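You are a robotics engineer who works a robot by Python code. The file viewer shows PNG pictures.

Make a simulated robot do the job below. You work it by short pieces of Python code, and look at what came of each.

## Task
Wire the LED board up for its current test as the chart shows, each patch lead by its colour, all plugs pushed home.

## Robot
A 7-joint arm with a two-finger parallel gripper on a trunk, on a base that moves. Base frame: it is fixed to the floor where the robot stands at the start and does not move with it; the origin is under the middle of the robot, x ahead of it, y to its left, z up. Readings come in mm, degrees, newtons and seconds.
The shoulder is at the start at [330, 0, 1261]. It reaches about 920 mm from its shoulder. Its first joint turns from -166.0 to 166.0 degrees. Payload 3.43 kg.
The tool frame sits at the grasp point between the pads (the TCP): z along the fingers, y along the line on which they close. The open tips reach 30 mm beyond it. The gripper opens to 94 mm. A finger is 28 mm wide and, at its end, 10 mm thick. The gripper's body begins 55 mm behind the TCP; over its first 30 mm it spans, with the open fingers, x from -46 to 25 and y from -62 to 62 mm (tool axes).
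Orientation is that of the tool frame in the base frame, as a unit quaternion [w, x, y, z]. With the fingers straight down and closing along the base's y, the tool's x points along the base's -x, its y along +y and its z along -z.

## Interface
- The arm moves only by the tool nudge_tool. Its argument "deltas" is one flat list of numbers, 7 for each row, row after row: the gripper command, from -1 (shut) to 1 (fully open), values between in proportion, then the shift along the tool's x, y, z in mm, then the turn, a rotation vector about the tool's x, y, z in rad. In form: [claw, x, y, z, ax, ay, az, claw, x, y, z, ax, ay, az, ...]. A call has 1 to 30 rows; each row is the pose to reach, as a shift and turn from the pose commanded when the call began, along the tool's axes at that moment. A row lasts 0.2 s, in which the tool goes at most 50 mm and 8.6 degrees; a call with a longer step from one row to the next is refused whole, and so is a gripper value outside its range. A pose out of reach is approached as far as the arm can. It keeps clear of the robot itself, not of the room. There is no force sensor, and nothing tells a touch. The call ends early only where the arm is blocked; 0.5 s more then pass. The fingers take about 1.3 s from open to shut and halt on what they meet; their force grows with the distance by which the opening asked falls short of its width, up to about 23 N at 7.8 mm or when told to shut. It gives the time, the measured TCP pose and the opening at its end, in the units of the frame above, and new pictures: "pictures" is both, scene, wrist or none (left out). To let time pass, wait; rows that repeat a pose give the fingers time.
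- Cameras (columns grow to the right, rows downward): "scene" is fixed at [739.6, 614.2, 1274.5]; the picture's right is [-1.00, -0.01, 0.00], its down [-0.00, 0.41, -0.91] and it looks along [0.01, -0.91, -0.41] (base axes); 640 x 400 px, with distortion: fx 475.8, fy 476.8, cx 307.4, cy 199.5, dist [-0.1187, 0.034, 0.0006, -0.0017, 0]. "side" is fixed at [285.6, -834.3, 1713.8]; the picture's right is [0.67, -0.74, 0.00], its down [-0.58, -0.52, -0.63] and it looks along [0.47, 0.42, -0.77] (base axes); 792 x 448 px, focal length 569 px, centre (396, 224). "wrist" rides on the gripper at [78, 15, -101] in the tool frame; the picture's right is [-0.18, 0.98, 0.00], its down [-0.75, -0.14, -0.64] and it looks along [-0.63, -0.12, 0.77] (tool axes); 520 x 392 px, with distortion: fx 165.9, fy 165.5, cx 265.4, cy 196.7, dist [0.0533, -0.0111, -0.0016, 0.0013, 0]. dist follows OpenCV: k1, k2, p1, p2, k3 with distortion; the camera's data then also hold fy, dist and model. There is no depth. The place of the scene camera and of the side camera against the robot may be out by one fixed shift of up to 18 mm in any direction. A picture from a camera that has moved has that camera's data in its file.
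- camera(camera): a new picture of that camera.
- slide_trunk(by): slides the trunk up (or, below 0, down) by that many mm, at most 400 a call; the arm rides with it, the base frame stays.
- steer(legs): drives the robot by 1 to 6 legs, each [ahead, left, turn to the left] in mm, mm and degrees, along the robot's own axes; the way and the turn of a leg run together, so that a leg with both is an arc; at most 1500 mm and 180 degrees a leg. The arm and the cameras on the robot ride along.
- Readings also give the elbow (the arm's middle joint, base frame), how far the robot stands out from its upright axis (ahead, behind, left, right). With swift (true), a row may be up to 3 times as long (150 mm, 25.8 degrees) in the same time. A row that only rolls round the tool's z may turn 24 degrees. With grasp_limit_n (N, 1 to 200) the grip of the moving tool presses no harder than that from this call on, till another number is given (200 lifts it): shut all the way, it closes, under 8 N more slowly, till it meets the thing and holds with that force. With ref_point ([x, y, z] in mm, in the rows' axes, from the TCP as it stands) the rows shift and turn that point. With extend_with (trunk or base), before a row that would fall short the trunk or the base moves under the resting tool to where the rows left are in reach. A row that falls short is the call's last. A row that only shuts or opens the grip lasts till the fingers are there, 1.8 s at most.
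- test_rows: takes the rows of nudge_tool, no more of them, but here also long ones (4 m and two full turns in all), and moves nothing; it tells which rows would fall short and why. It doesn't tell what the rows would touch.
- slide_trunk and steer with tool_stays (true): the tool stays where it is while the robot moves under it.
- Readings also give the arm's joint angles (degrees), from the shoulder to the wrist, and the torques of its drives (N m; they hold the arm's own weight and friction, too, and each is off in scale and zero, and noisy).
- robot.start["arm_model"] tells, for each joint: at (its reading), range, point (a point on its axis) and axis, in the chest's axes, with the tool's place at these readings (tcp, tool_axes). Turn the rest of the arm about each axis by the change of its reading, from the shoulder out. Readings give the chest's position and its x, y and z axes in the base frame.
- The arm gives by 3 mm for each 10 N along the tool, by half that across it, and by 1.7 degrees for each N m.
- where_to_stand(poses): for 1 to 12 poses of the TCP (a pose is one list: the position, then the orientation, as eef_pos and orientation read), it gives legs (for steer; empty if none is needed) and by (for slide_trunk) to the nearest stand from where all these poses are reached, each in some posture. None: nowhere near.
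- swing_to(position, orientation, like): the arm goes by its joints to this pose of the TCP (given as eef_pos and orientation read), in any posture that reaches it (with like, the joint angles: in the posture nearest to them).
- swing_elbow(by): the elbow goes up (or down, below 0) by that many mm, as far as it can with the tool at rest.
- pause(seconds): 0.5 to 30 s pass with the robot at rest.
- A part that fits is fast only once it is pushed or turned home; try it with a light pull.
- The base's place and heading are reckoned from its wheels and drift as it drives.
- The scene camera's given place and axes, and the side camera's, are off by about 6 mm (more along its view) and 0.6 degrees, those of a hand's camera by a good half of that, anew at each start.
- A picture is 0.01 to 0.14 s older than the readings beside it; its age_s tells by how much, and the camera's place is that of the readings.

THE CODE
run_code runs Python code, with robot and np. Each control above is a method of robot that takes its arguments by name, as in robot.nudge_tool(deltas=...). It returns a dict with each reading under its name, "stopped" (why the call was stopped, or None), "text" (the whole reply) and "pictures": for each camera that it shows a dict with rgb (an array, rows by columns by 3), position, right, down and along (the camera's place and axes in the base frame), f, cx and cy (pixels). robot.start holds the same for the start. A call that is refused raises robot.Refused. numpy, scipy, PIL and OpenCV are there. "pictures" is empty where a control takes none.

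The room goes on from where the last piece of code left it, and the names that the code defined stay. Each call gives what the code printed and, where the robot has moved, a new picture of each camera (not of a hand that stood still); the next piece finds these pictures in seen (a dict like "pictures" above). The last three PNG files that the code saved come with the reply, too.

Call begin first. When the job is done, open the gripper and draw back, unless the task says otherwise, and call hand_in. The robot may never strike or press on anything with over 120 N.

Request:
begin()

```text
The code runs in /workdir/runs/start0.
time_s: 0.0
eef_pos: [653.7, 38.7, 1155.0]
orientation: [0.0, 0.001, 1.0, 0.0]
width: 94.0
joint angles: [-62.2, 80.8, 65.8, 123.5, -95.7, -115.2, -60.6]
joint torques: [0.04, 16.84, -6.33, 0.02, -0.92, -0.04, 0.2]
elbow: [531.4, 311.9, 1219.9]
trunk travel left (down, up): [-456.0, 154.0]
robot x, y, heading: [-2.4, -1.2, -0.0]
stands out: [763.0, 450.0, 391.0, 290.0]
chest position: [330.3, -0.3, 1260.2]
chest axes: [[1.0, 0.0, -0.0002], [0.0, 1.0, -0.0001], [0.0002, 0.0001, 1.0]]
at 0 s; pictures: scene, wrist, side
```

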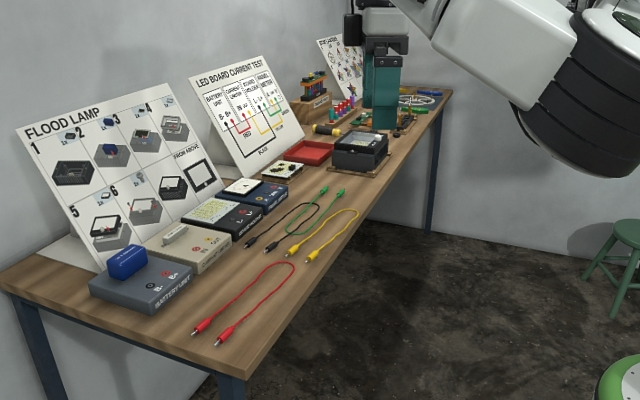

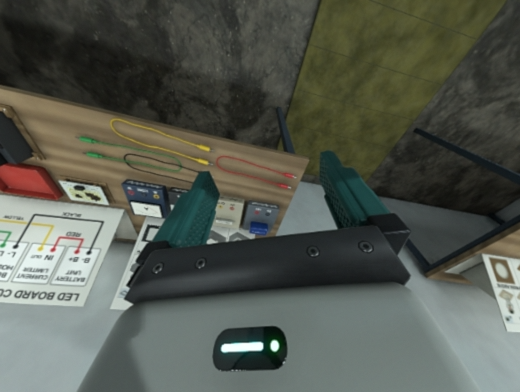

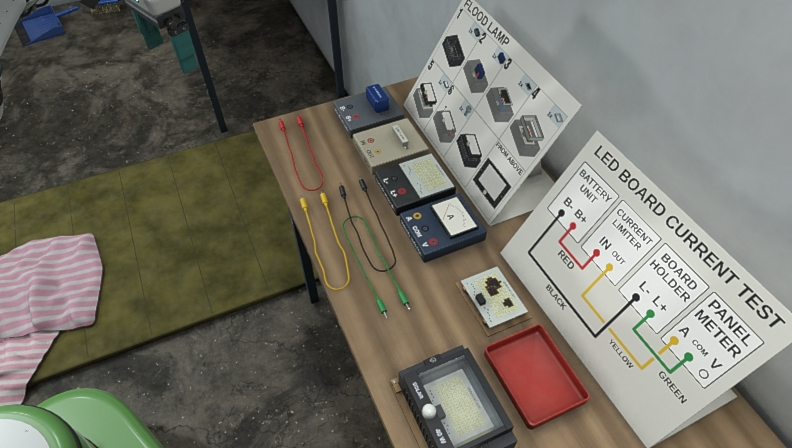

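```python
import json
s=robot.start
for k,v in s.items():
    if k!='pictures': print(k, v if k!='text' else '')
for k,p in s['pictures'].items():
    print(k,{a:(b if a!='rgb' else b.shape) for a,b in p.items()})
from PIL import Image
def crop(p,box,z,name):
    im=Image.fromarray(p['rgb'] if isinstance(p,dict) else p).crop(box)
    im=im.resize((int(im.width*z),int(im.height*z)),Image.BICUBIC); im.save(name)
crop(s['pictures']['side'],(490,120,792,448),3.5,'a.png')
crop(s['pictures']['side'],(250,70,510,330),4.5,'b.png')
crop(s['pictures']['scene'],(70,150,380,370),4,'c.png')
```

```text
stopped None
text 
time_s 0.0
eef_pos [653.7, 38.7, 1155.0]
orientation [0.0, 0.001, 1.0, 0.0]
width 94.0
joint angles [-62.2, 80.8, 65.8, 123.5, -95.7, -115.2, -60.6]
joint torques [0.04, 16.84, -6.33, 0.02, -0.92, -0.04, 0.2]
elbow [531.4, 311.9, 1219.9]
trunk travel left (down, up) [-456.0, 154.0]
robot x, y, heading [-2.4, -1.2, -0.0]
stands out [763.0, 450.0, 391.0, 290.0]
chest position [330.3, -0.3, 1260.2]
chest axes [[1.0, 0.0, -0.0002], [0.0, 1.0, -0.0001], [0.0002, 0.0001, 1.0]]
arm_model {'at': [-62.2, 80.85, 65.81, 123.46, -95.73, -115.16, -60.58], 'range': [[-164.0, 164.0], [-66.0, 124.0], [-147.0, 147.0], [2.0, 147.0], [-164.0, 164.0], [-115.0, 115.0], [-172.0, 172.0]], 'point': [[-0.2, -0.1, 100.3], [-0.2, -0.1, 0.3], [51.0, 97.1, -17.4], [202.0, 310.1, -43.5], [280.6, 246.8, 4.7], [323.8, 38.7, 99.8], [323.8, 38.7, 29.8]], 'axis': [[0.0002, 0.0001, -1.0], [0.8845, -0.4664, 0.0001], [0.4605, 0.8733, -0.1589], [0.2949, -0.3193, -0.9006], [0.4446, -0.7884, 0.4251], [-0.871, -0.4913, -0.0001], [0.0, 0.0001, -1.0]], 'slides': [False, False, False, False, False, False, False], 'tcp': [323.8, 38.7, -105.2], 'tool_axes': [[-1.0, -0.0001, 0.0], [-0.0001, 1.0, 0.0001], [0.0, 0.0001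, -1.0]]}
scene {'position': array([ 739.6,  614.2, 1274.5]), 'right': array([-1.    , -0.0087,  0.    ]), 'down': array([-0.0036,  0.4142, -0.9102]), 'along': array([ 0.0079, -0.9101, -0.4142]), 'f': 475.8, 'cx': 307.4, 'cy': 199.5, 'fy': 476.8, 'dist': array([-0.1187,  0.034 ,  0.0006, -0.0017,  0.    ]), 'model': 'radial', 'age_s': 0.046, 'rgb': (400, 640, 3)}
wrist {'position': array([ 576.5,   54.6, 1255.7]), 'right': array([1.830e-01, 9.831e-01, 4.000e-04]), 'down': array([ 0.7532, -0.1405,  0.6427]), 'along': array([ 0.6318, -0.1173, -0.7662]), 'f': 165.9, 'cx': 265.4, 'cy': 196.7, 'fy': 165.5, 'dist': array([ 0.0533, -0.0111, -0.0016,  0.0013,  0.    ]), 'model': 'radial', 'age_s': 0.034, 'rgb': (392, 520, 3)}
side {'position': array([ 285.6, -834.3, 1713.8]), 'right': array([ 0.6679, -0.7442,  0.    ]), 'down': array([-0.5752, -0.5162, -0.6345]), 'along': array([ 0.4722,  0.4238, -0.7729]), 'f': 569.0, 'cx': 396.0, 'cy': 224.0, 'age_s': 0.082, 'rgb': (448, 792, 3)}
at 0 s; pictures: a.png, b.png, c.png
```

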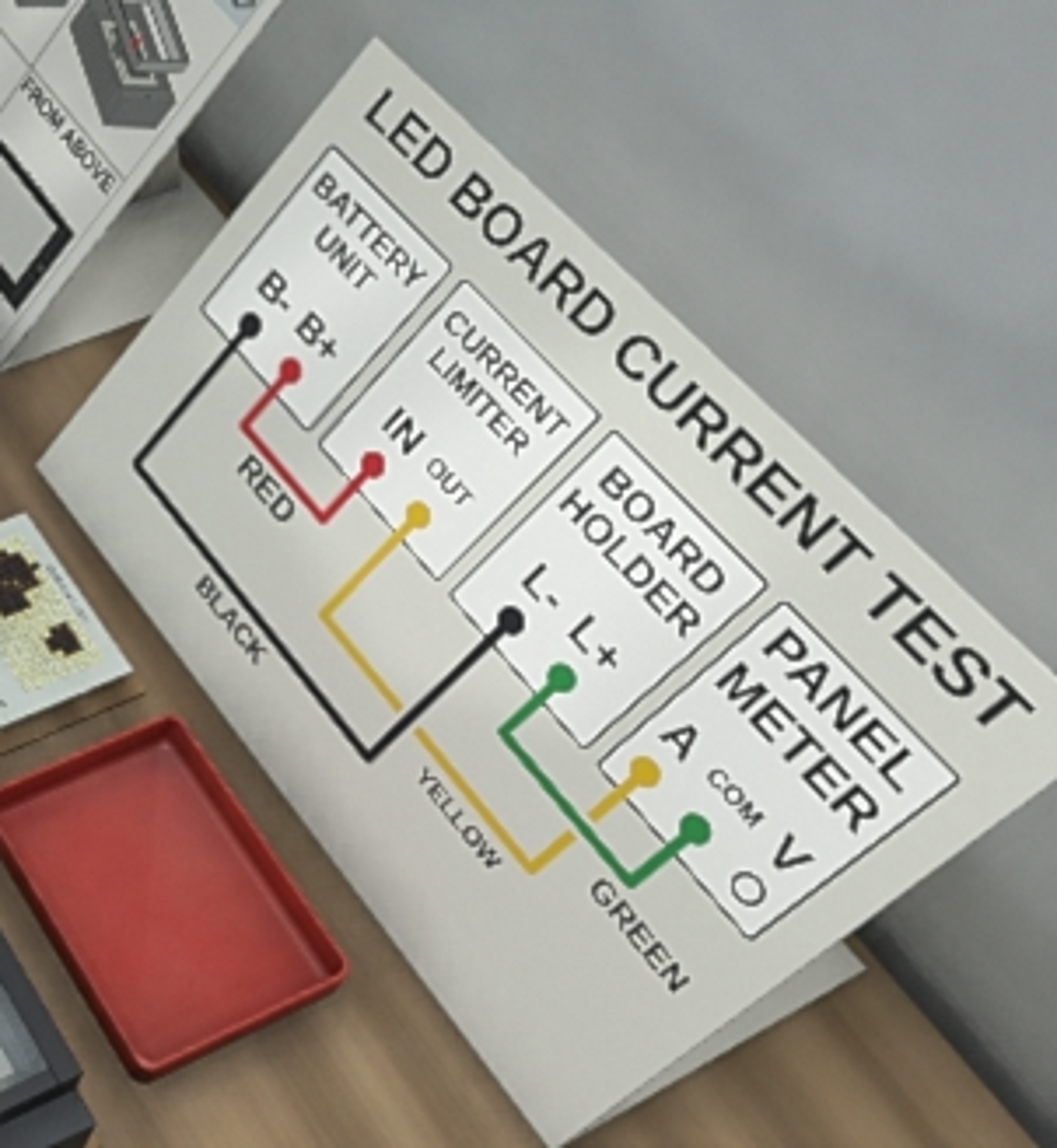

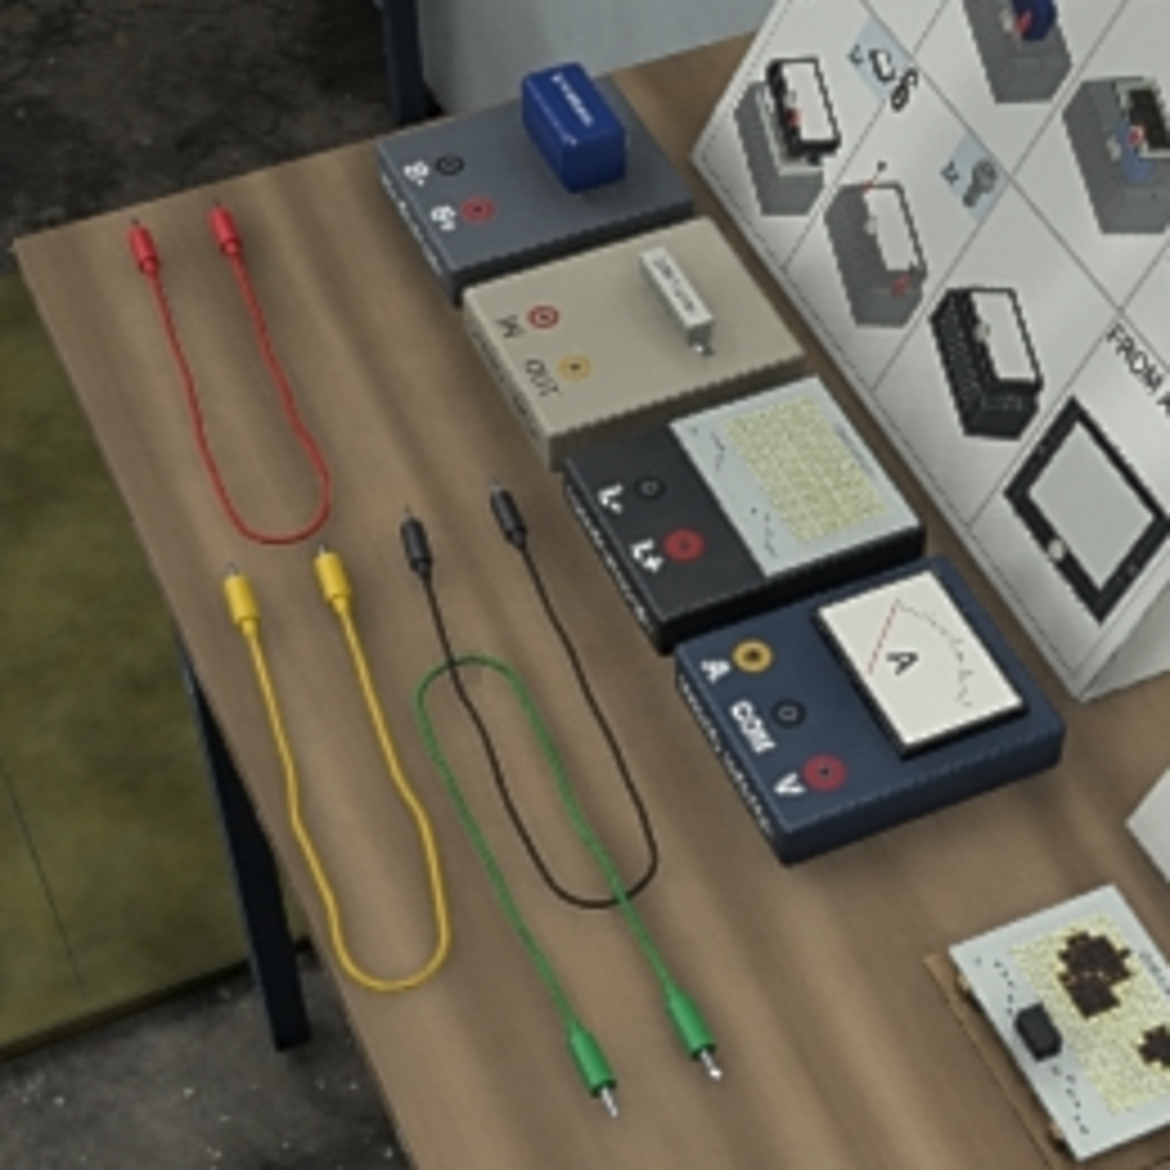

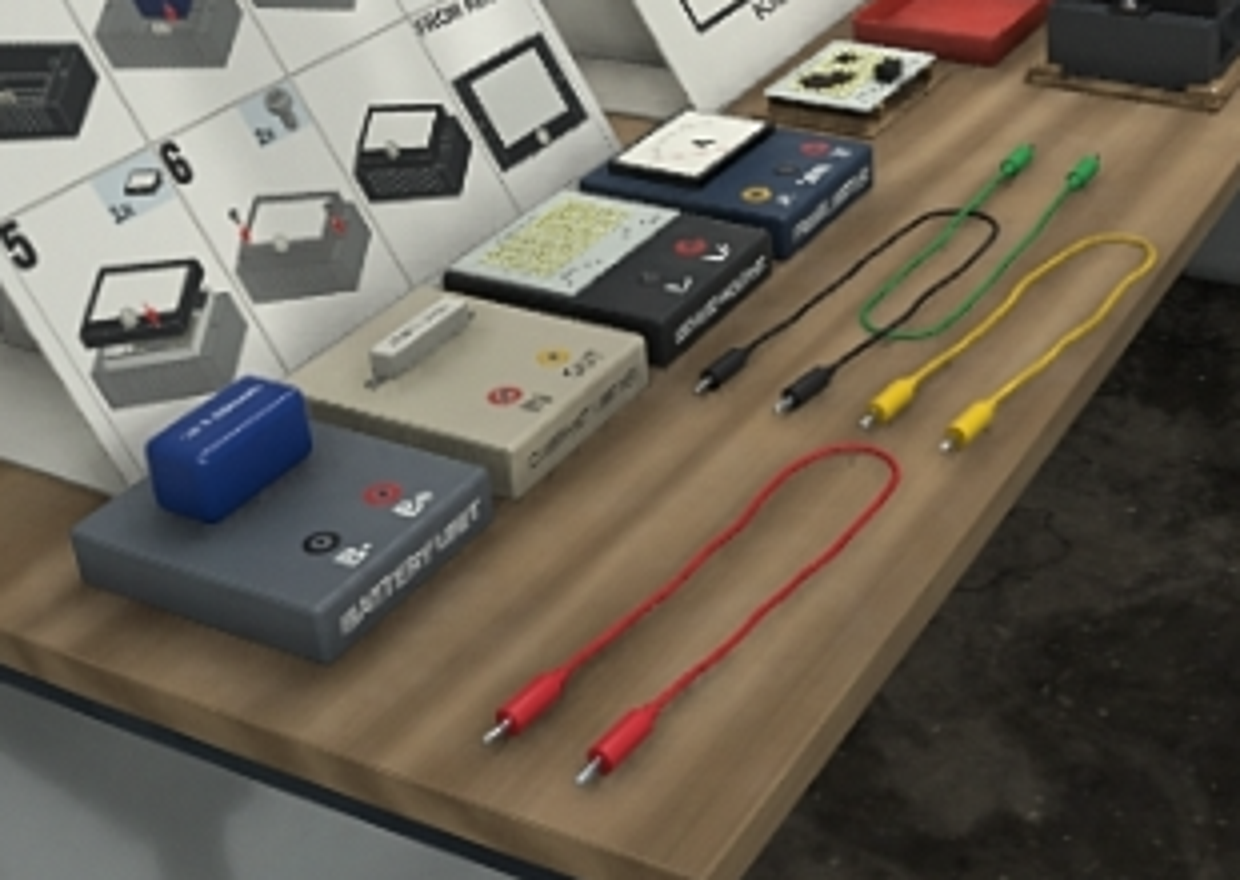

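```python
import cv2
from scipy.spatial.transform import Rotation as Rot
np.set_printoptions(precision=2,suppress=True,linewidth=150)
def KD(p):
    K=np.array([[p['f'],0,p['cx']],[0,p.get('fy',p['f']),p['cy']],[0,0,1.]])
    D=np.array(p.get('dist',np.zeros(5)),float)
    return K,D
def Rc(p): return np.array([p['right'],p['down'],p['along']]).T
def ray(p,uv):
    K,D=KD(p)
    n=cv2.undistortPointsIter(np.array([[uv]],float),K,D,None,None,(3,100,1e-9))[0,0]
    d=Rc(p)@np.array([n[0],n[1],1]); return np.array(p['position'],float),d/np.linalg.norm(d)
def proj(p,X):
    K,D=KD(p); X=np.atleast_2d(np.array(X,float))
    c=(X-p['position'])@Rc(p)
    return cv2.projectPoints(c,np.zeros(3),np.zeros(3),K,D)[0][:,0]
def onz(p,uv,z):
    o,d=ray(p,uv); return o+d*(z-o[2])/d[2]
def tri(obs):
    A=np.zeros((3,3));b=np.zeros(3);rs=[ray(p,uv) for p,uv in obs]
    for o,d in rs:
        M=np.eye(3)-np.outer(d,d);A+=M;b+=M@o
    X=np.linalg.solve(A,b)
    return X,[float(np.linalg.norm(np.cross(X-o,d))) for o,d in rs]
P0=s['pictures']
sd=lambda u,v:(250+u/4.5-.5,70+v/4.5-.5)
sc=lambda u,v:(70+u/4-.5,150+v/4-.5)
pts={'B-':((449,164),(321,542)),'B+':((477,210),(382,495)),'IN':((542,317),(504,396)),'OUT':((574,367),(553,357)),'L-':((649,488),(650,277)),'L+':((683,545),(689,246)),'A':((752,656),(756,194)),'COM':((788,713),(786,171)),'V':((824,773),(815,149)),
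'r1':((143,247),(622,742)),'r2':((225,230),(530,703)),'y1':((241,598),(972,421)),'y2':((332,577),(892,400)),'k1':((415,545),(805,387)),'k2':((508,513),(724,367)),'g1':((591,1064),(1084,170)),'g2':((691,1024),(1018,159)),'corner':((14,243),(690,880))}
est={}
for k,(a,b) in pts.items():
    X,e=tri([(P0['side'],sd(*a)),(P0['scene'],sc(*b))]); est[k]=X; print(k,X,np.round(e,1),proj(P0['wrist'],X))
crop(P0['wrist'],(60,100,320,250),4.5,'a.png')
```

```text
B- [1010.68  -26.03  833.88] [8.8 8.8] [[265.41 215.04]]
B+ [995.08 -62.36 832.94] [8.4 8.4] [[254.78 213.19]]
IN [ 959.35 -144.26  833.27] [7.1 7.1] [[229.96 209.3 ]]
OUT [ 943.63 -181.1   833.35] [7. 7.] [[218.4  207.55]]
L- [ 908.24 -264.07  833.68] [5.6 5.6] [[191.27 203.5 ]]
L+ [ 892.29 -300.28  833.63] [5. 5.] [[178.83 201.51]]
A [ 862.96 -368.01  833.35] [4.6 4.6] [[154.68 197.71]]
COM [ 848.8  -401.1   833.08] [4.5 4.5] [[142.43 195.79]]
V [ 834.1  -434.07  832.87] [4.3 4.3] [[129.75 193.7 ]]
r1 [872.69  68.44 812.03] [8.6 8.6] [[286.81 176.49]]
r2 [911.24  46.31 811.48] [8.5 8.5] [[281.3  187.04]]
y1 [ 742.13 -155.11  813.26] [5.9 5.9] [[202.39 150.14]]
y2 [ 780.37 -176.63  812.  ] [5.9 5.9] [[201.23 163.27]]
k1 [ 822.55 -190.48  810.74] [5.2 5.2] [[203.02 175.63]]
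k2 [ 865.37 -209.96  811.47] [6.4 6.4] [[202.9  187.41]]
g1 [ 670.53 -448.84  812.09] [2.6 2.6] [[ 84.74 142.18]]
g2 [ 711.08 -466.57  812.06] [3.4 3.4] [[ 92.09 157.2 ]]
corner [837.39 131.49 804.24] [5.6 5.6] [[306.42 161.98]]
at 0 s; pictures: a.png
```

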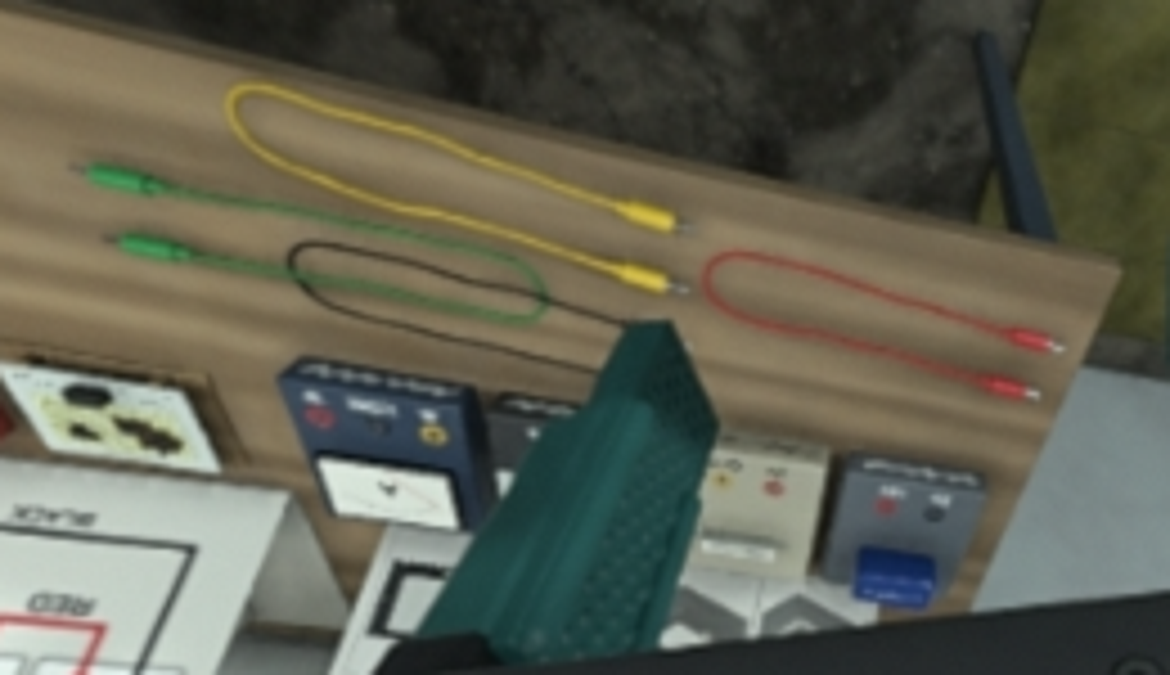

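```python
crop(P0['scene'],(320,0,440,140),7,'a.png')
crop(P0['side'],(100,0,220,90),8,'b.png')
def q2R(q): return Rot.from_quat([q[1],q[2],q[3],q[0]]).as_matrix()
def R2q(R):
    x,y,z,w=Rot.from_matrix(R).as_quat(); return [float(w),float(x),float(y),float(z)]
U=est['B-']-est['V'];U[2]=0;U/=np.linalg.norm(U);N=np.array([U[1],-U[0],0]);UP=np.array([0,0,1.])
print(U,N,np.degrees(np.arctan2(U[1],U[0])))
for k,X in est.items(): print(k,round(X@N,1),round(X@U,1))
crop(P0['side'],(325,195,425,290),10,'c.png')
```

```text
[0.4  0.92 0.  ] [ 0.92 -0.4   0.  ] 66.59972637801992
B- 937.9 377.5
B+ 938.0 338.0
IN 937.7 248.6
OUT 937.9 208.6
L- 938.4 118.4
L+ 938.2 78.8
A 938.1 5.0
COM 938.3 -31.0
V 937.9 -67.1
r1 773.7 409.4
r2 817.9 404.4
y1 742.7 152.4
y2 786.3 147.8
k1 830.5 151.9
k2 877.6 151.0
g1 793.6 -145.6
g2 837.9 -145.8
corner 716.3 453.2
at 0 s; pictures: a.png, b.png, c.png
```

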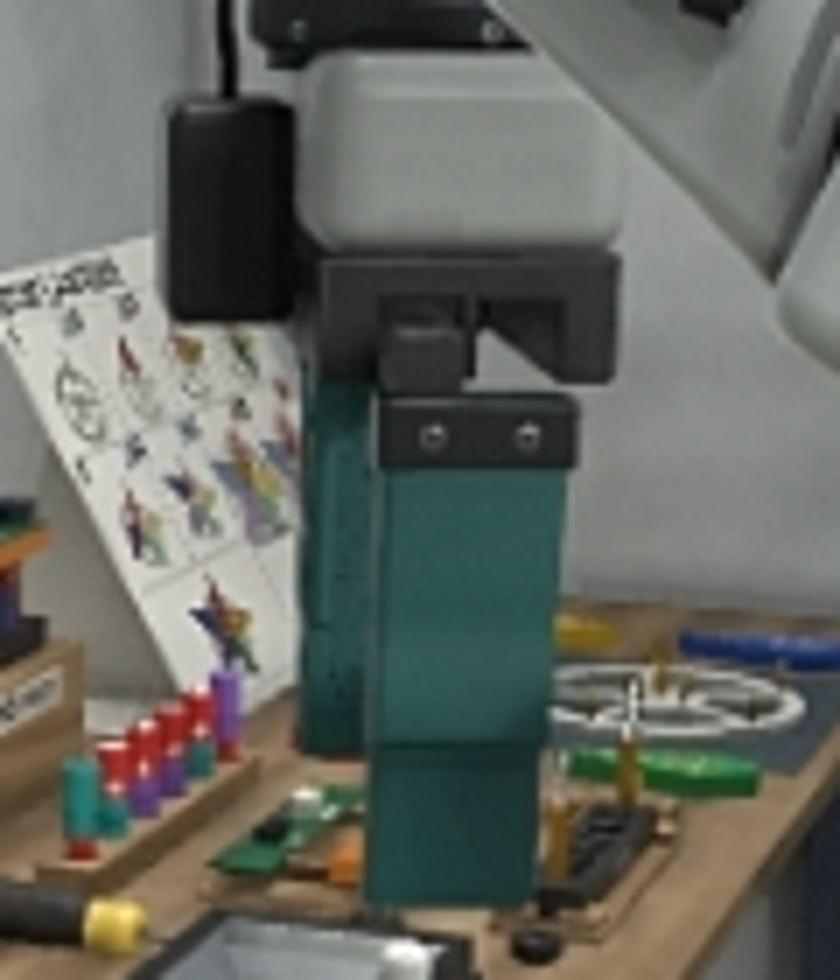

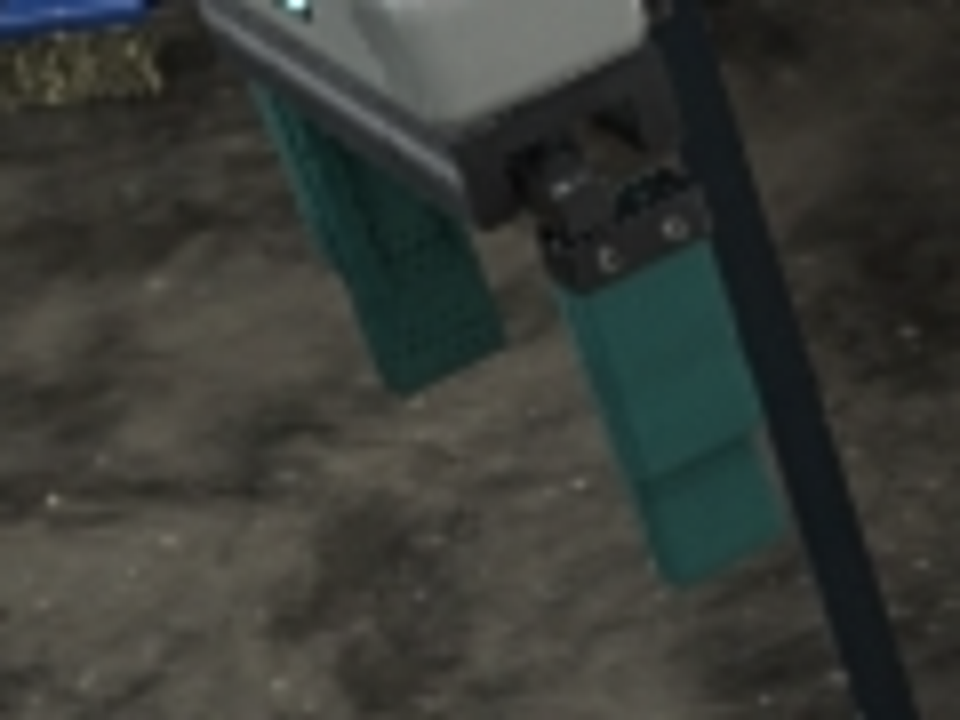

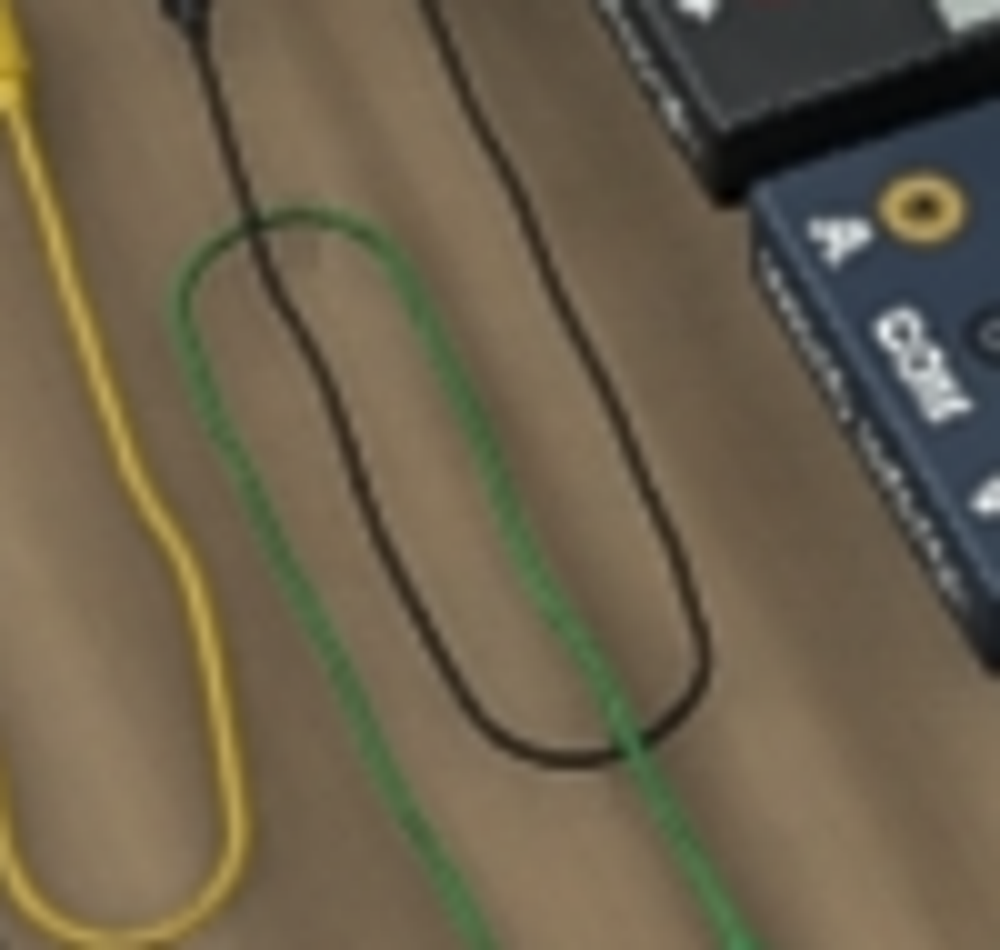

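```python
B=np.array([N,U,UP]).T   # table frame -> base
def W(n,u,z): return B@np.array([n,u,z],float)
def T(X): return np.array(X,float)@B
def ori(az,tilt):
    a,t=np.radians(az),np.radians(tilt)
    h=np.cos(a)*N+np.sin(a)*U
    z=-np.cos(t)*UP+np.sin(t)*h; x=-np.sin(t)*UP-np.cos(t)*h
    return np.array([x,np.cross(z,x),z]).T
ST={'r':s,'g':1.0}
def pose():
    r=ST['r']; return np.array(r['eef_pos'],float),q2R(r['orientation'])
def g_of(w): return float(np.clip(w/94*2-1,-1,1))
def show(r=None):
    r=r or ST['r']; p=np.array(r['eef_pos']);R=q2R(r['orientation'])
    print('t',r['time_s'],'tcp(n,u,z)',T(p),'zt',T(R[:,2]),'w',r['width'],'q',r['joint angles'],'elb',r['elbow'],'stopped',r['stopped'])
def rows_to(wps,step=25,astep=6,g=None,start=None):
    p0,R0=start or pose(); g=ST['g'] if g is None else g
    rows=[];pa,Ra=p0,R0
    for pb,Rb in wps:
        rv=Rot.from_matrix(Ra.T@Rb).as_rotvec()
        n=max(1,int(np.ceil(max(np.linalg.norm(pb-pa)/step,np.degrees(np.linalg.norm(rv))/astep))))
        for i in range(1,n+1):
            f=i/n; p=pa+(pb-pa)*f; R=Ra@Rot.from_rotvec(rv*f).as_matrix()
            rows.append((p,R))
        pa,Ra=pb,Rb
    return rows
def flat(rows,p0,R0,g):
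    out=[]
    for p,R in rows: out+=[g]+list(R0.T@(p-p0))+list(Rot.from_matrix(R0.T@R).as_rotvec())
    return [float(v) for v in out]
def nudge(d,**kw):
    r=robot.nudge_tool(deltas=d,**kw); ST['r']=r
    if r['stopped']: print('STOPPED',r['stopped'])
    return r
def path(wps,step=25,astep=6,g=None,**kw):
    if g is not None: ST['g']=g
    rows=rows_to(wps,step,astep); p0,R0=pose()
    while rows:
        ch,rows=rows[:30],rows[30:]
        r=nudge(flat(ch,p0,R0,ST['g']),**kw)
        if r['stopped']: return r
        p0,R0=ch[-1]
    return r
def go(p,R,fix=1,**kw):
    r=path([(p,R)],**kw)
    for i in range(fix):
        if r['stopped']: break
        pm,Rm=pose()
        if np.linalg.norm(pm-p)>0.4 or Rot.from_matrix(Rm.T@R).magnitude()>0.004: r=path([(p,R)])
    return r
def test(wps):
    p0,R0=pose(); rows=rows_to(wps,150,25)
    r=robot.test_rows(deltas=flat(rows,p0,R0,ST['g'])); print(r['text'])
def grip(w=None,g=None,n=1,**kw):
    ST['g']=g_of(w) if g is None else g
    return nudge([ST['g'],0,0,0,0,0,0]*n,**kw)
SH={}
def snap(name,cam='wrist'):
    r=robot.camera(camera=cam); p=dict(r['pictures'][cam]); p['tcp']=pose(); p['w']=ST['r']['width']; SH[name]=p; return p
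test([(W(900,330,960),ori(0,0))])
test([(W(900,330,960),ori(0,0)),(W(915,338,880),ori(0,45)),(W(915,-31,880),ori(0,45))])
test([(W(900,330,960),ori(0,0)),(W(800,380,900),ori(-90,-45)),(W(800,380,838),ori(-90,-45)),(W(740,130,838),ori(-90,-45))])
test([(W(900,330,960),ori(0,0)),(W(800,-130,900),ori(90,-45)),(W(800,-130,838),ori(90,-45))])
for ps in [[(W(800,380,838),ori(-90,-45))],[(W(740,130,838),ori(-90,-45))],[(W(800,-130,838),ori(90,-45))],[(W(915,378,875),ori(0,45)),(W(915,-31,875),ori(0,45))]]:
    print(robot.where_to_stand(poses=[list(map(float,p))+R2q(R) for p,R in ps])['text'])
```

```text
every row is in reach
every row is in reach
every row is in reach
every row is in reach
legs: []
by: 0.0
legs: []
by: 0.0
legs: []
by: -100.0
legs: []
by: 0.0
at 0 s; pictures: scene, wrist, side
```

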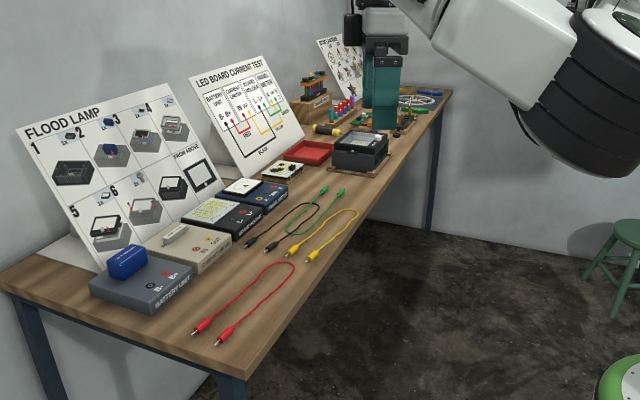

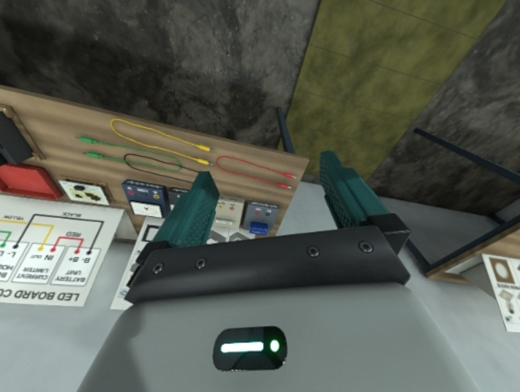

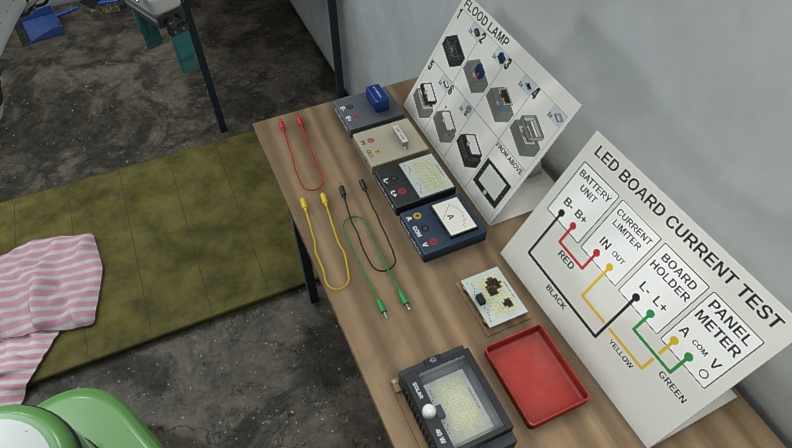

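```python
path([(W(860,330,1050),ori(0,0))]);show()
go(W(900,330,930),ori(0,0));show()
p=snap('s1'); crop(p,(0,0,520,280),2.6,'a.png')
```

```text
t 2.9 tcp(n,u,z) [ 860.69  329.85 1049.6 ] zt [-0.  0. -1.] w 94.0 q [-32.2, 83.1, 80.4, 66.8, -79.8, -96.1, -10.4] elb [661.8, 168.0, 1227.6] stopped None
t 5.3 tcp(n,u,z) [899.34 331.43 930.  ] zt [ 0.01  0.   -1.  ] w 94.0 q [-24.0, 74.8, 83.3, 49.8, -73.9, -84.9, -2.0] elb [673.0, 110.8, 1173.6] stopped None
at 5 s; pictures: scene, wrist, side, a.png
```

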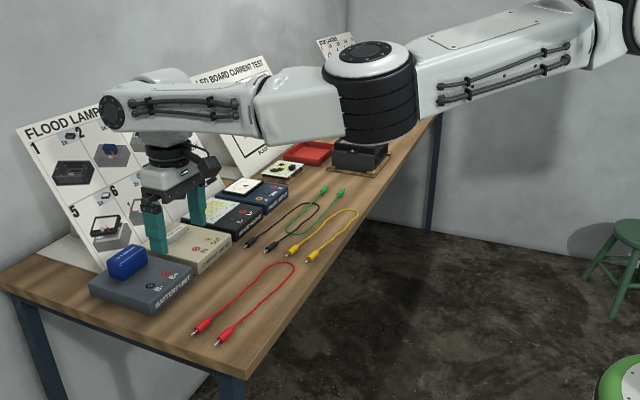

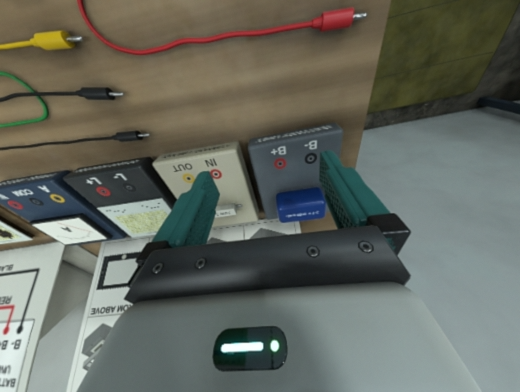

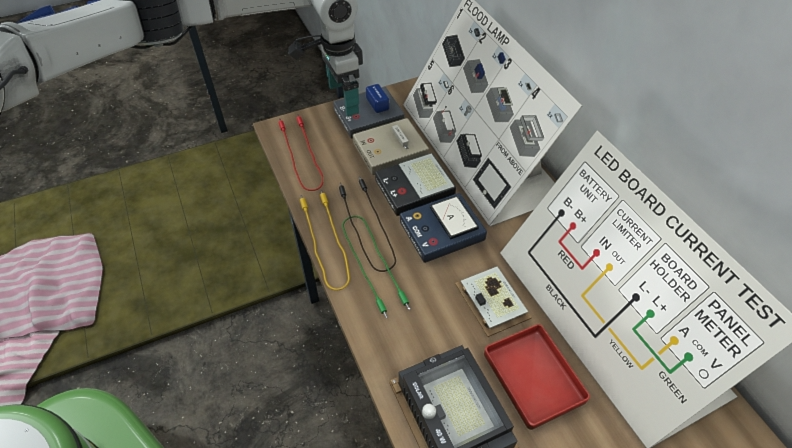

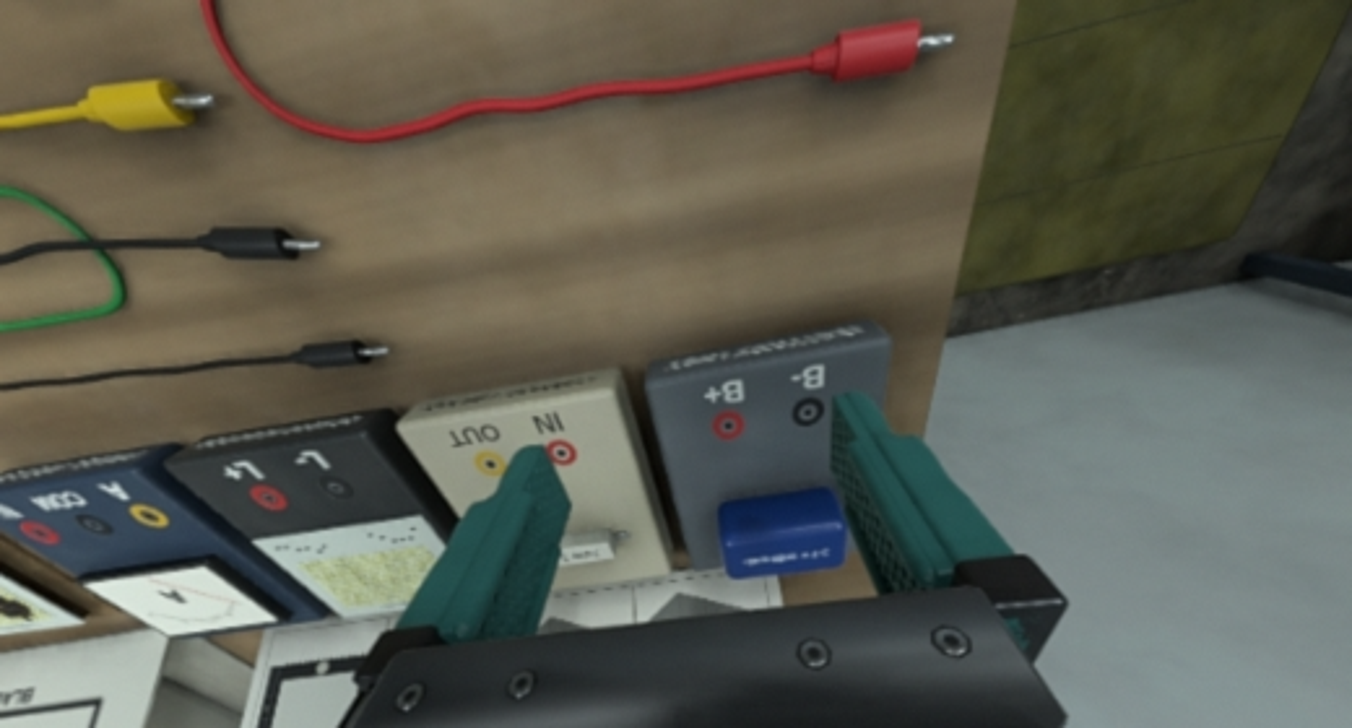

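```python
views={'s2':(950,290,915,0,-10),'s3':(950,190,915,0,-10),'s4':(950,80,915,0,-10),'s5':(950,-30,915,0,-10),'s6':(850,-90,915,0,-15),'s7':(850,20,915,0,-15),'s8':(830,140,915,0,-15)}
for k,(n,u,z,az,t) in views.items():
    r=go(W(n,u,z),ori(az,t),fix=0);show()
    if r['stopped']:break
    snap(k)
def sheet(keys,box,z,name,cols=2):
    ims=[Image.fromarray(SH[k]['rgb']).crop(box) for k in keys]
    w,h=int(ims[0].width*z),int(ims[0].height*z)
    o=Image.new('RGB',(w*cols,h*((len(ims)+cols-1)//cols)))
    for i,im in enumerate(ims): o.paste(im.resize((w,h),Image.BICUBIC),((i%cols)*w,(i//cols)*h))
    o.save(name)
sheet(['s2','s3','s4','s5'],(0,0,520,260),1.5,'a.png')
crop(SH['s7'],(0,0,520,260),3,'b.png')
crop(SH['s8'],(0,0,520,260),3,'c.png')
```

```text
t 6.7 tcp(n,u,z) [942.11 295.79 920.5 ] zt [-0.14 -0.01 -0.99] w 94.0 q [1.1, 76.9, 63.0, 6.8, -59.9, -87.7, 15.6] elb [697.6, -41.1, 1200.7] stopped None
t 8.2 tcp(n,u,z) [949.76 190.25 912.8 ] zt [-0.18  0.01 -0.98] w 94.0 q [11.0, 76.6, 62.7, 5.0, -60.0, -89.0, 7.5] elb [682.7, -101.8, 1196.3] stopped None
t 9.6 tcp(n,u,z) [949.78  79.66 916.6 ] zt [-0.17 -0.   -0.99] w 94.0 q [15.9, 73.8, 58.1, 15.7, -56.4, -92.4, -6.0] elb [668.7, -129.8, 1181.5] stopped None
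t 12.4 tcp(n,u,z) [948.85 -28.73 915.2 ] zt [-0.17 -0.   -0.98] w 94.0 q [40.4, 73.4, -65.0, 20.9, 61.1, -93.0, 2.4] elb [625.7, -210.3, 1173.5] stopped None
t 14.7 tcp(n,u,z) [850.67 -91.15 914.3 ] zt [-0.26  0.   -0.97] w 94.0 q [72.6, 75.8, -93.7, 69.3, 83.5, -95.7, 21.2] elb [473.3, -329.6, 1171.2] stopped None
t 16.1 tcp(n,u,z) [850.05  20.05 914.8 ] zt [-0.26  0.   -0.97] w 94.0 q [68.3, 74.8, -93.5, 80.3, 84.6, -96.3, 36.6] elb [496.4, -318.2, 1167.0] stopped None
t 17.5 tcp(n,u,z) [830.46 140.36 915.7 ] zt [-0.25  0.   -0.97] w 94.0 q [61.5, 72.5, -92.4, 89.6, 84.2, -96.4, 52.5] elb [531.2, -293.5, 1150.8] stopped None
at 17 s; pictures: scene, wrist, side, a.png, b.png, c.png
```

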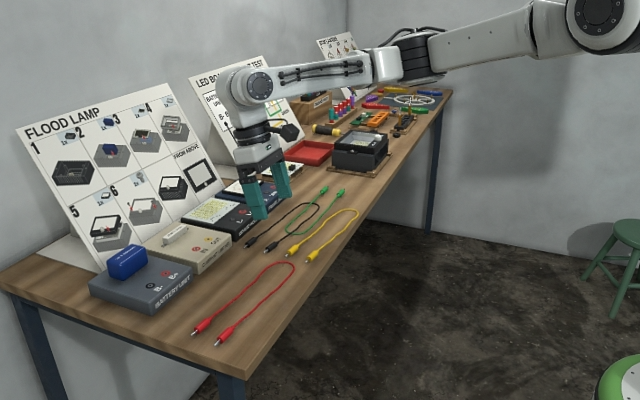

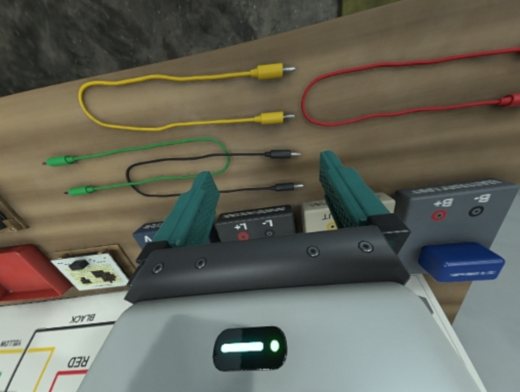

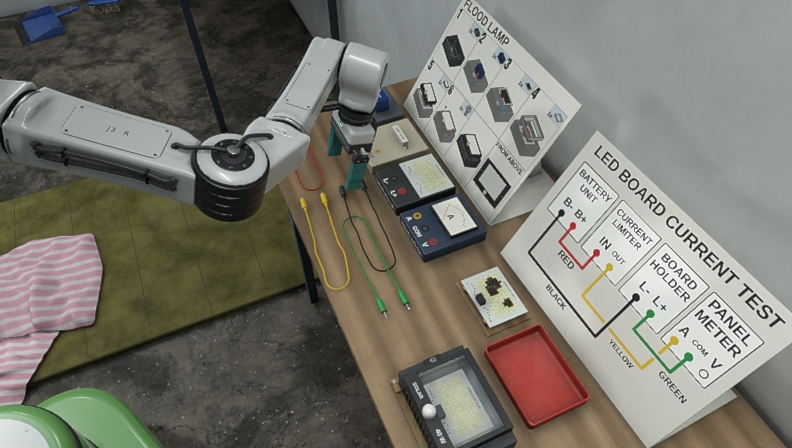

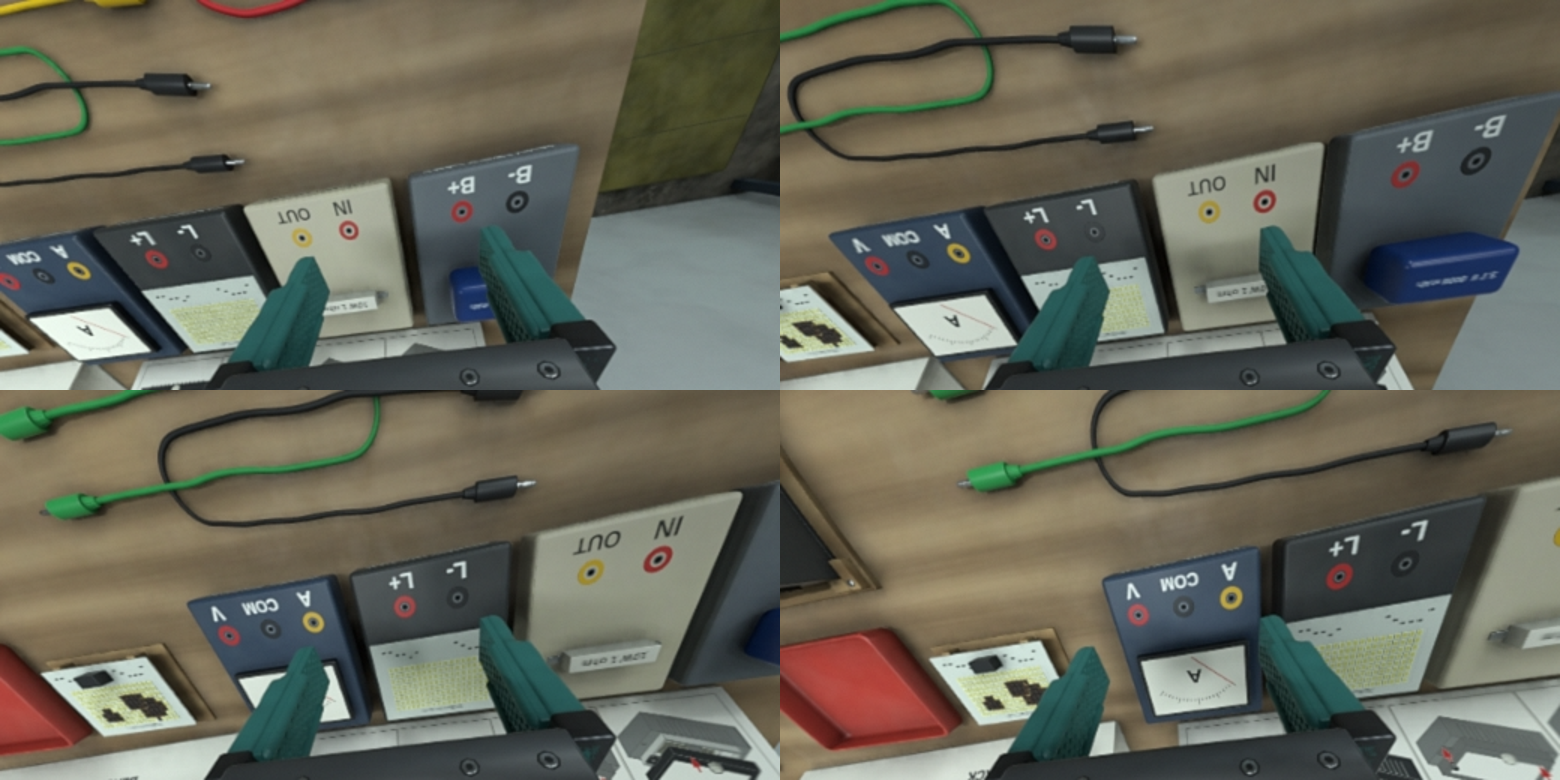

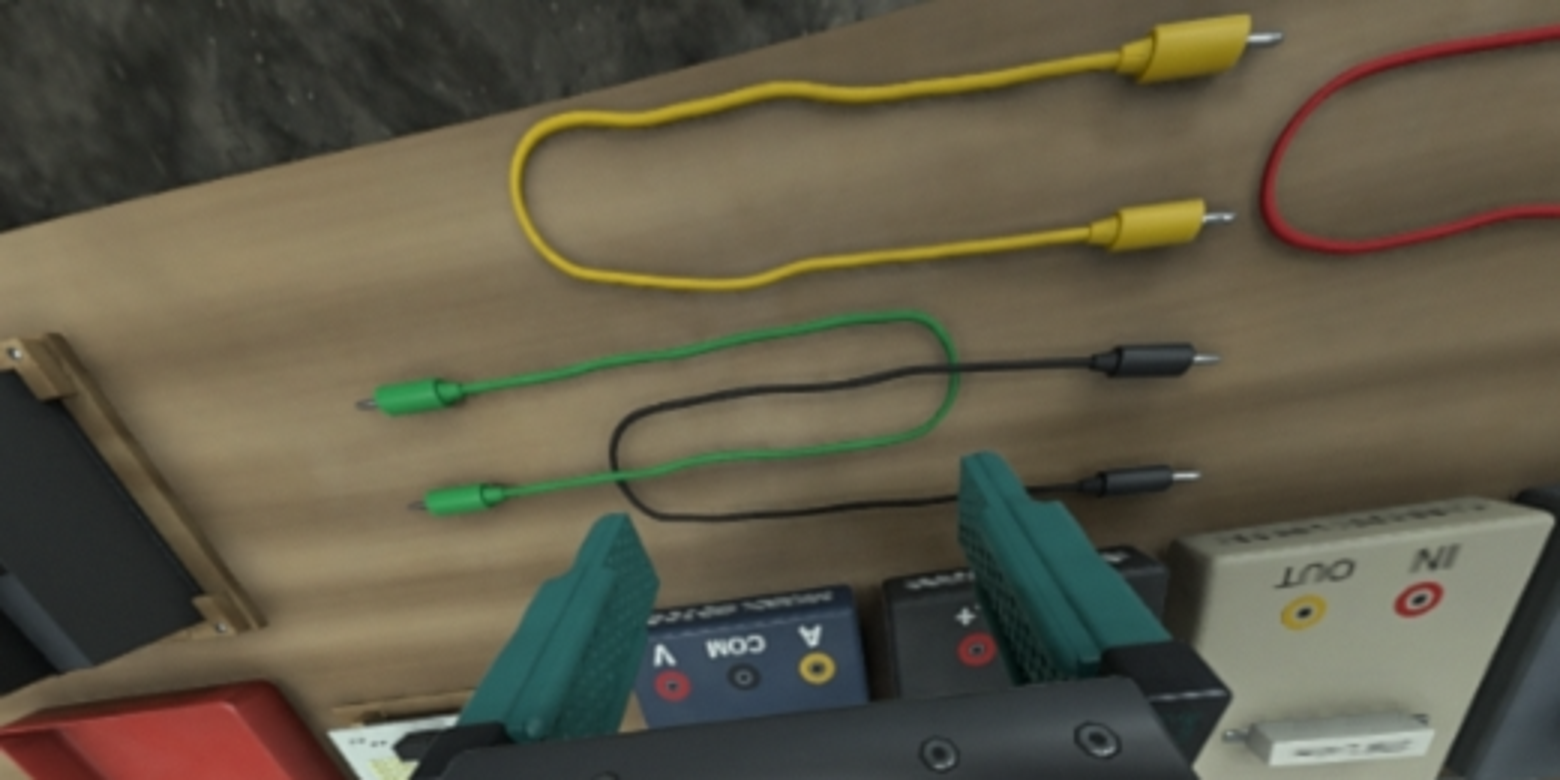

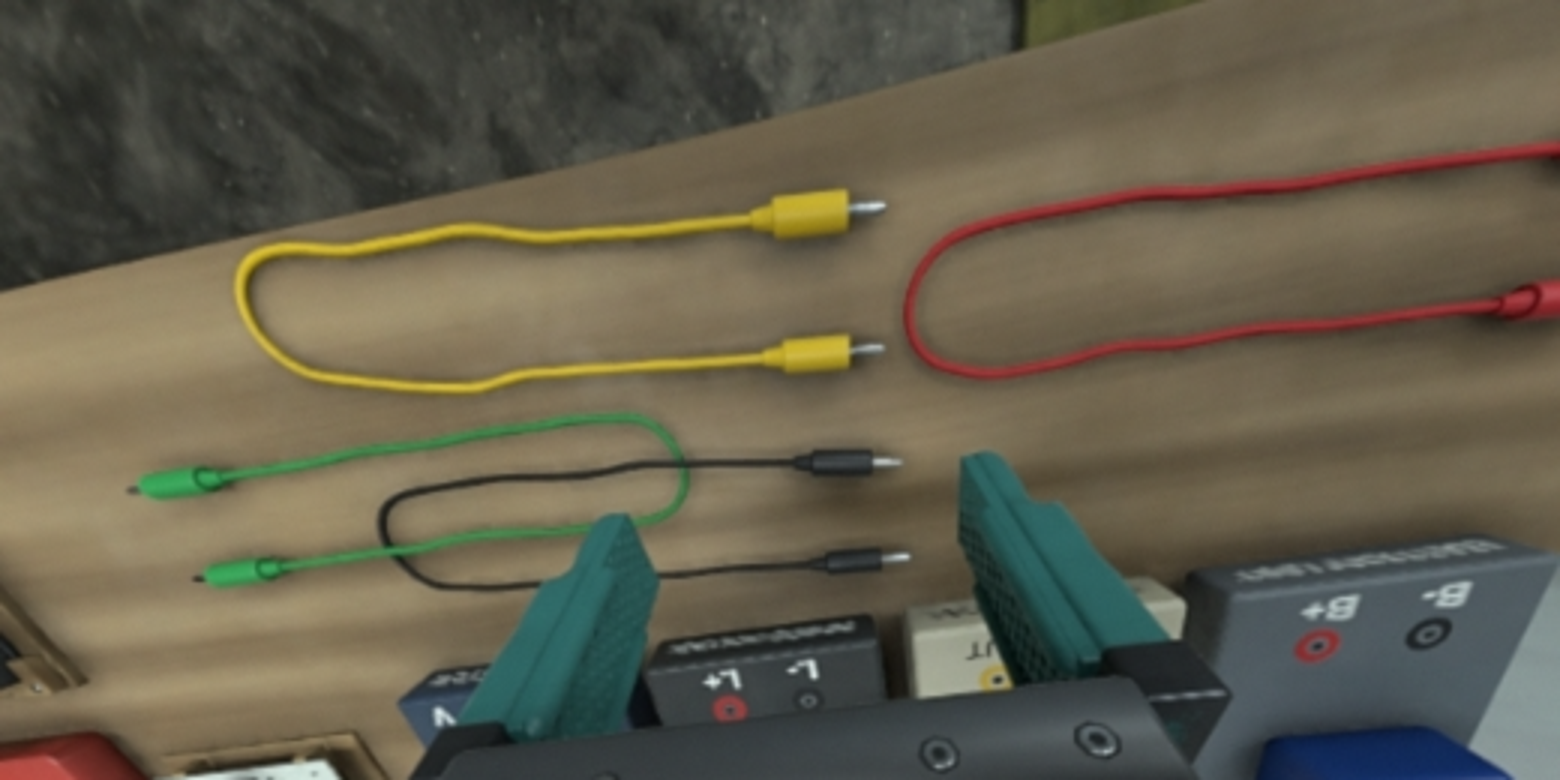

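```python
r=robot.slide_trunk(by=-110,tool_stays=True);ST['r']=r;show();print(r['chest position'])
views={'s9':(930,100,925,-60,-20),'s10':(900,300,925,-80,-30),'s11':(830,380,925,-40,-20)}
for k,(n,u,z,az,t) in views.items():
    r=go(W(n,u,z),ori(az,t),fix=0);show()
    if r['stopped']:break
    snap(k)
sheet(['s9','s10','s11'],(0,0,520,260),1.5,'a.png')
```

```text
t 19.7 tcp(n,u,z) [831.62 139.45 912.8 ] zt [-0.25  0.   -0.97] w 94.0 q [62.5, 80.9, -85.6, 94.5, 93.6, -103.3, 56.6] elb [531.9, -305.0, 1105.2] stopped None
[331.2, -0.3, 1159.8]
t 22.3 tcp(n,u,z) [928.81 102.94 925.3 ] zt [-0.17  0.29 -0.94] w 94.0 q [57.1, 83.9, -82.3, 65.3, 101.1, -94.0, 92.7] elb [563.0, -291.1, 1123.2] stopped None
t 24.3 tcp(n,u,z) [899.   297.73 927.6 ] zt [-0.08  0.49 -0.87] w 94.0 q [51.8, 79.6, -81.4, 83.5, 100.3, -76.6, 132.1] elb [584.4, -262.1, 1097.1] stopped None
t 26.2 tcp(n,u,z) [830.49 380.75 922.9 ] zt [-0.26  0.22 -0.94] w 94.0 q [39.0, 82.3, -83.8, 84.0, 100.6, -89.0, 108.3] elb [643.7, -202.8, 1112.7] stopped None
at 26 s; pictures: scene, wrist, side, a.png
```

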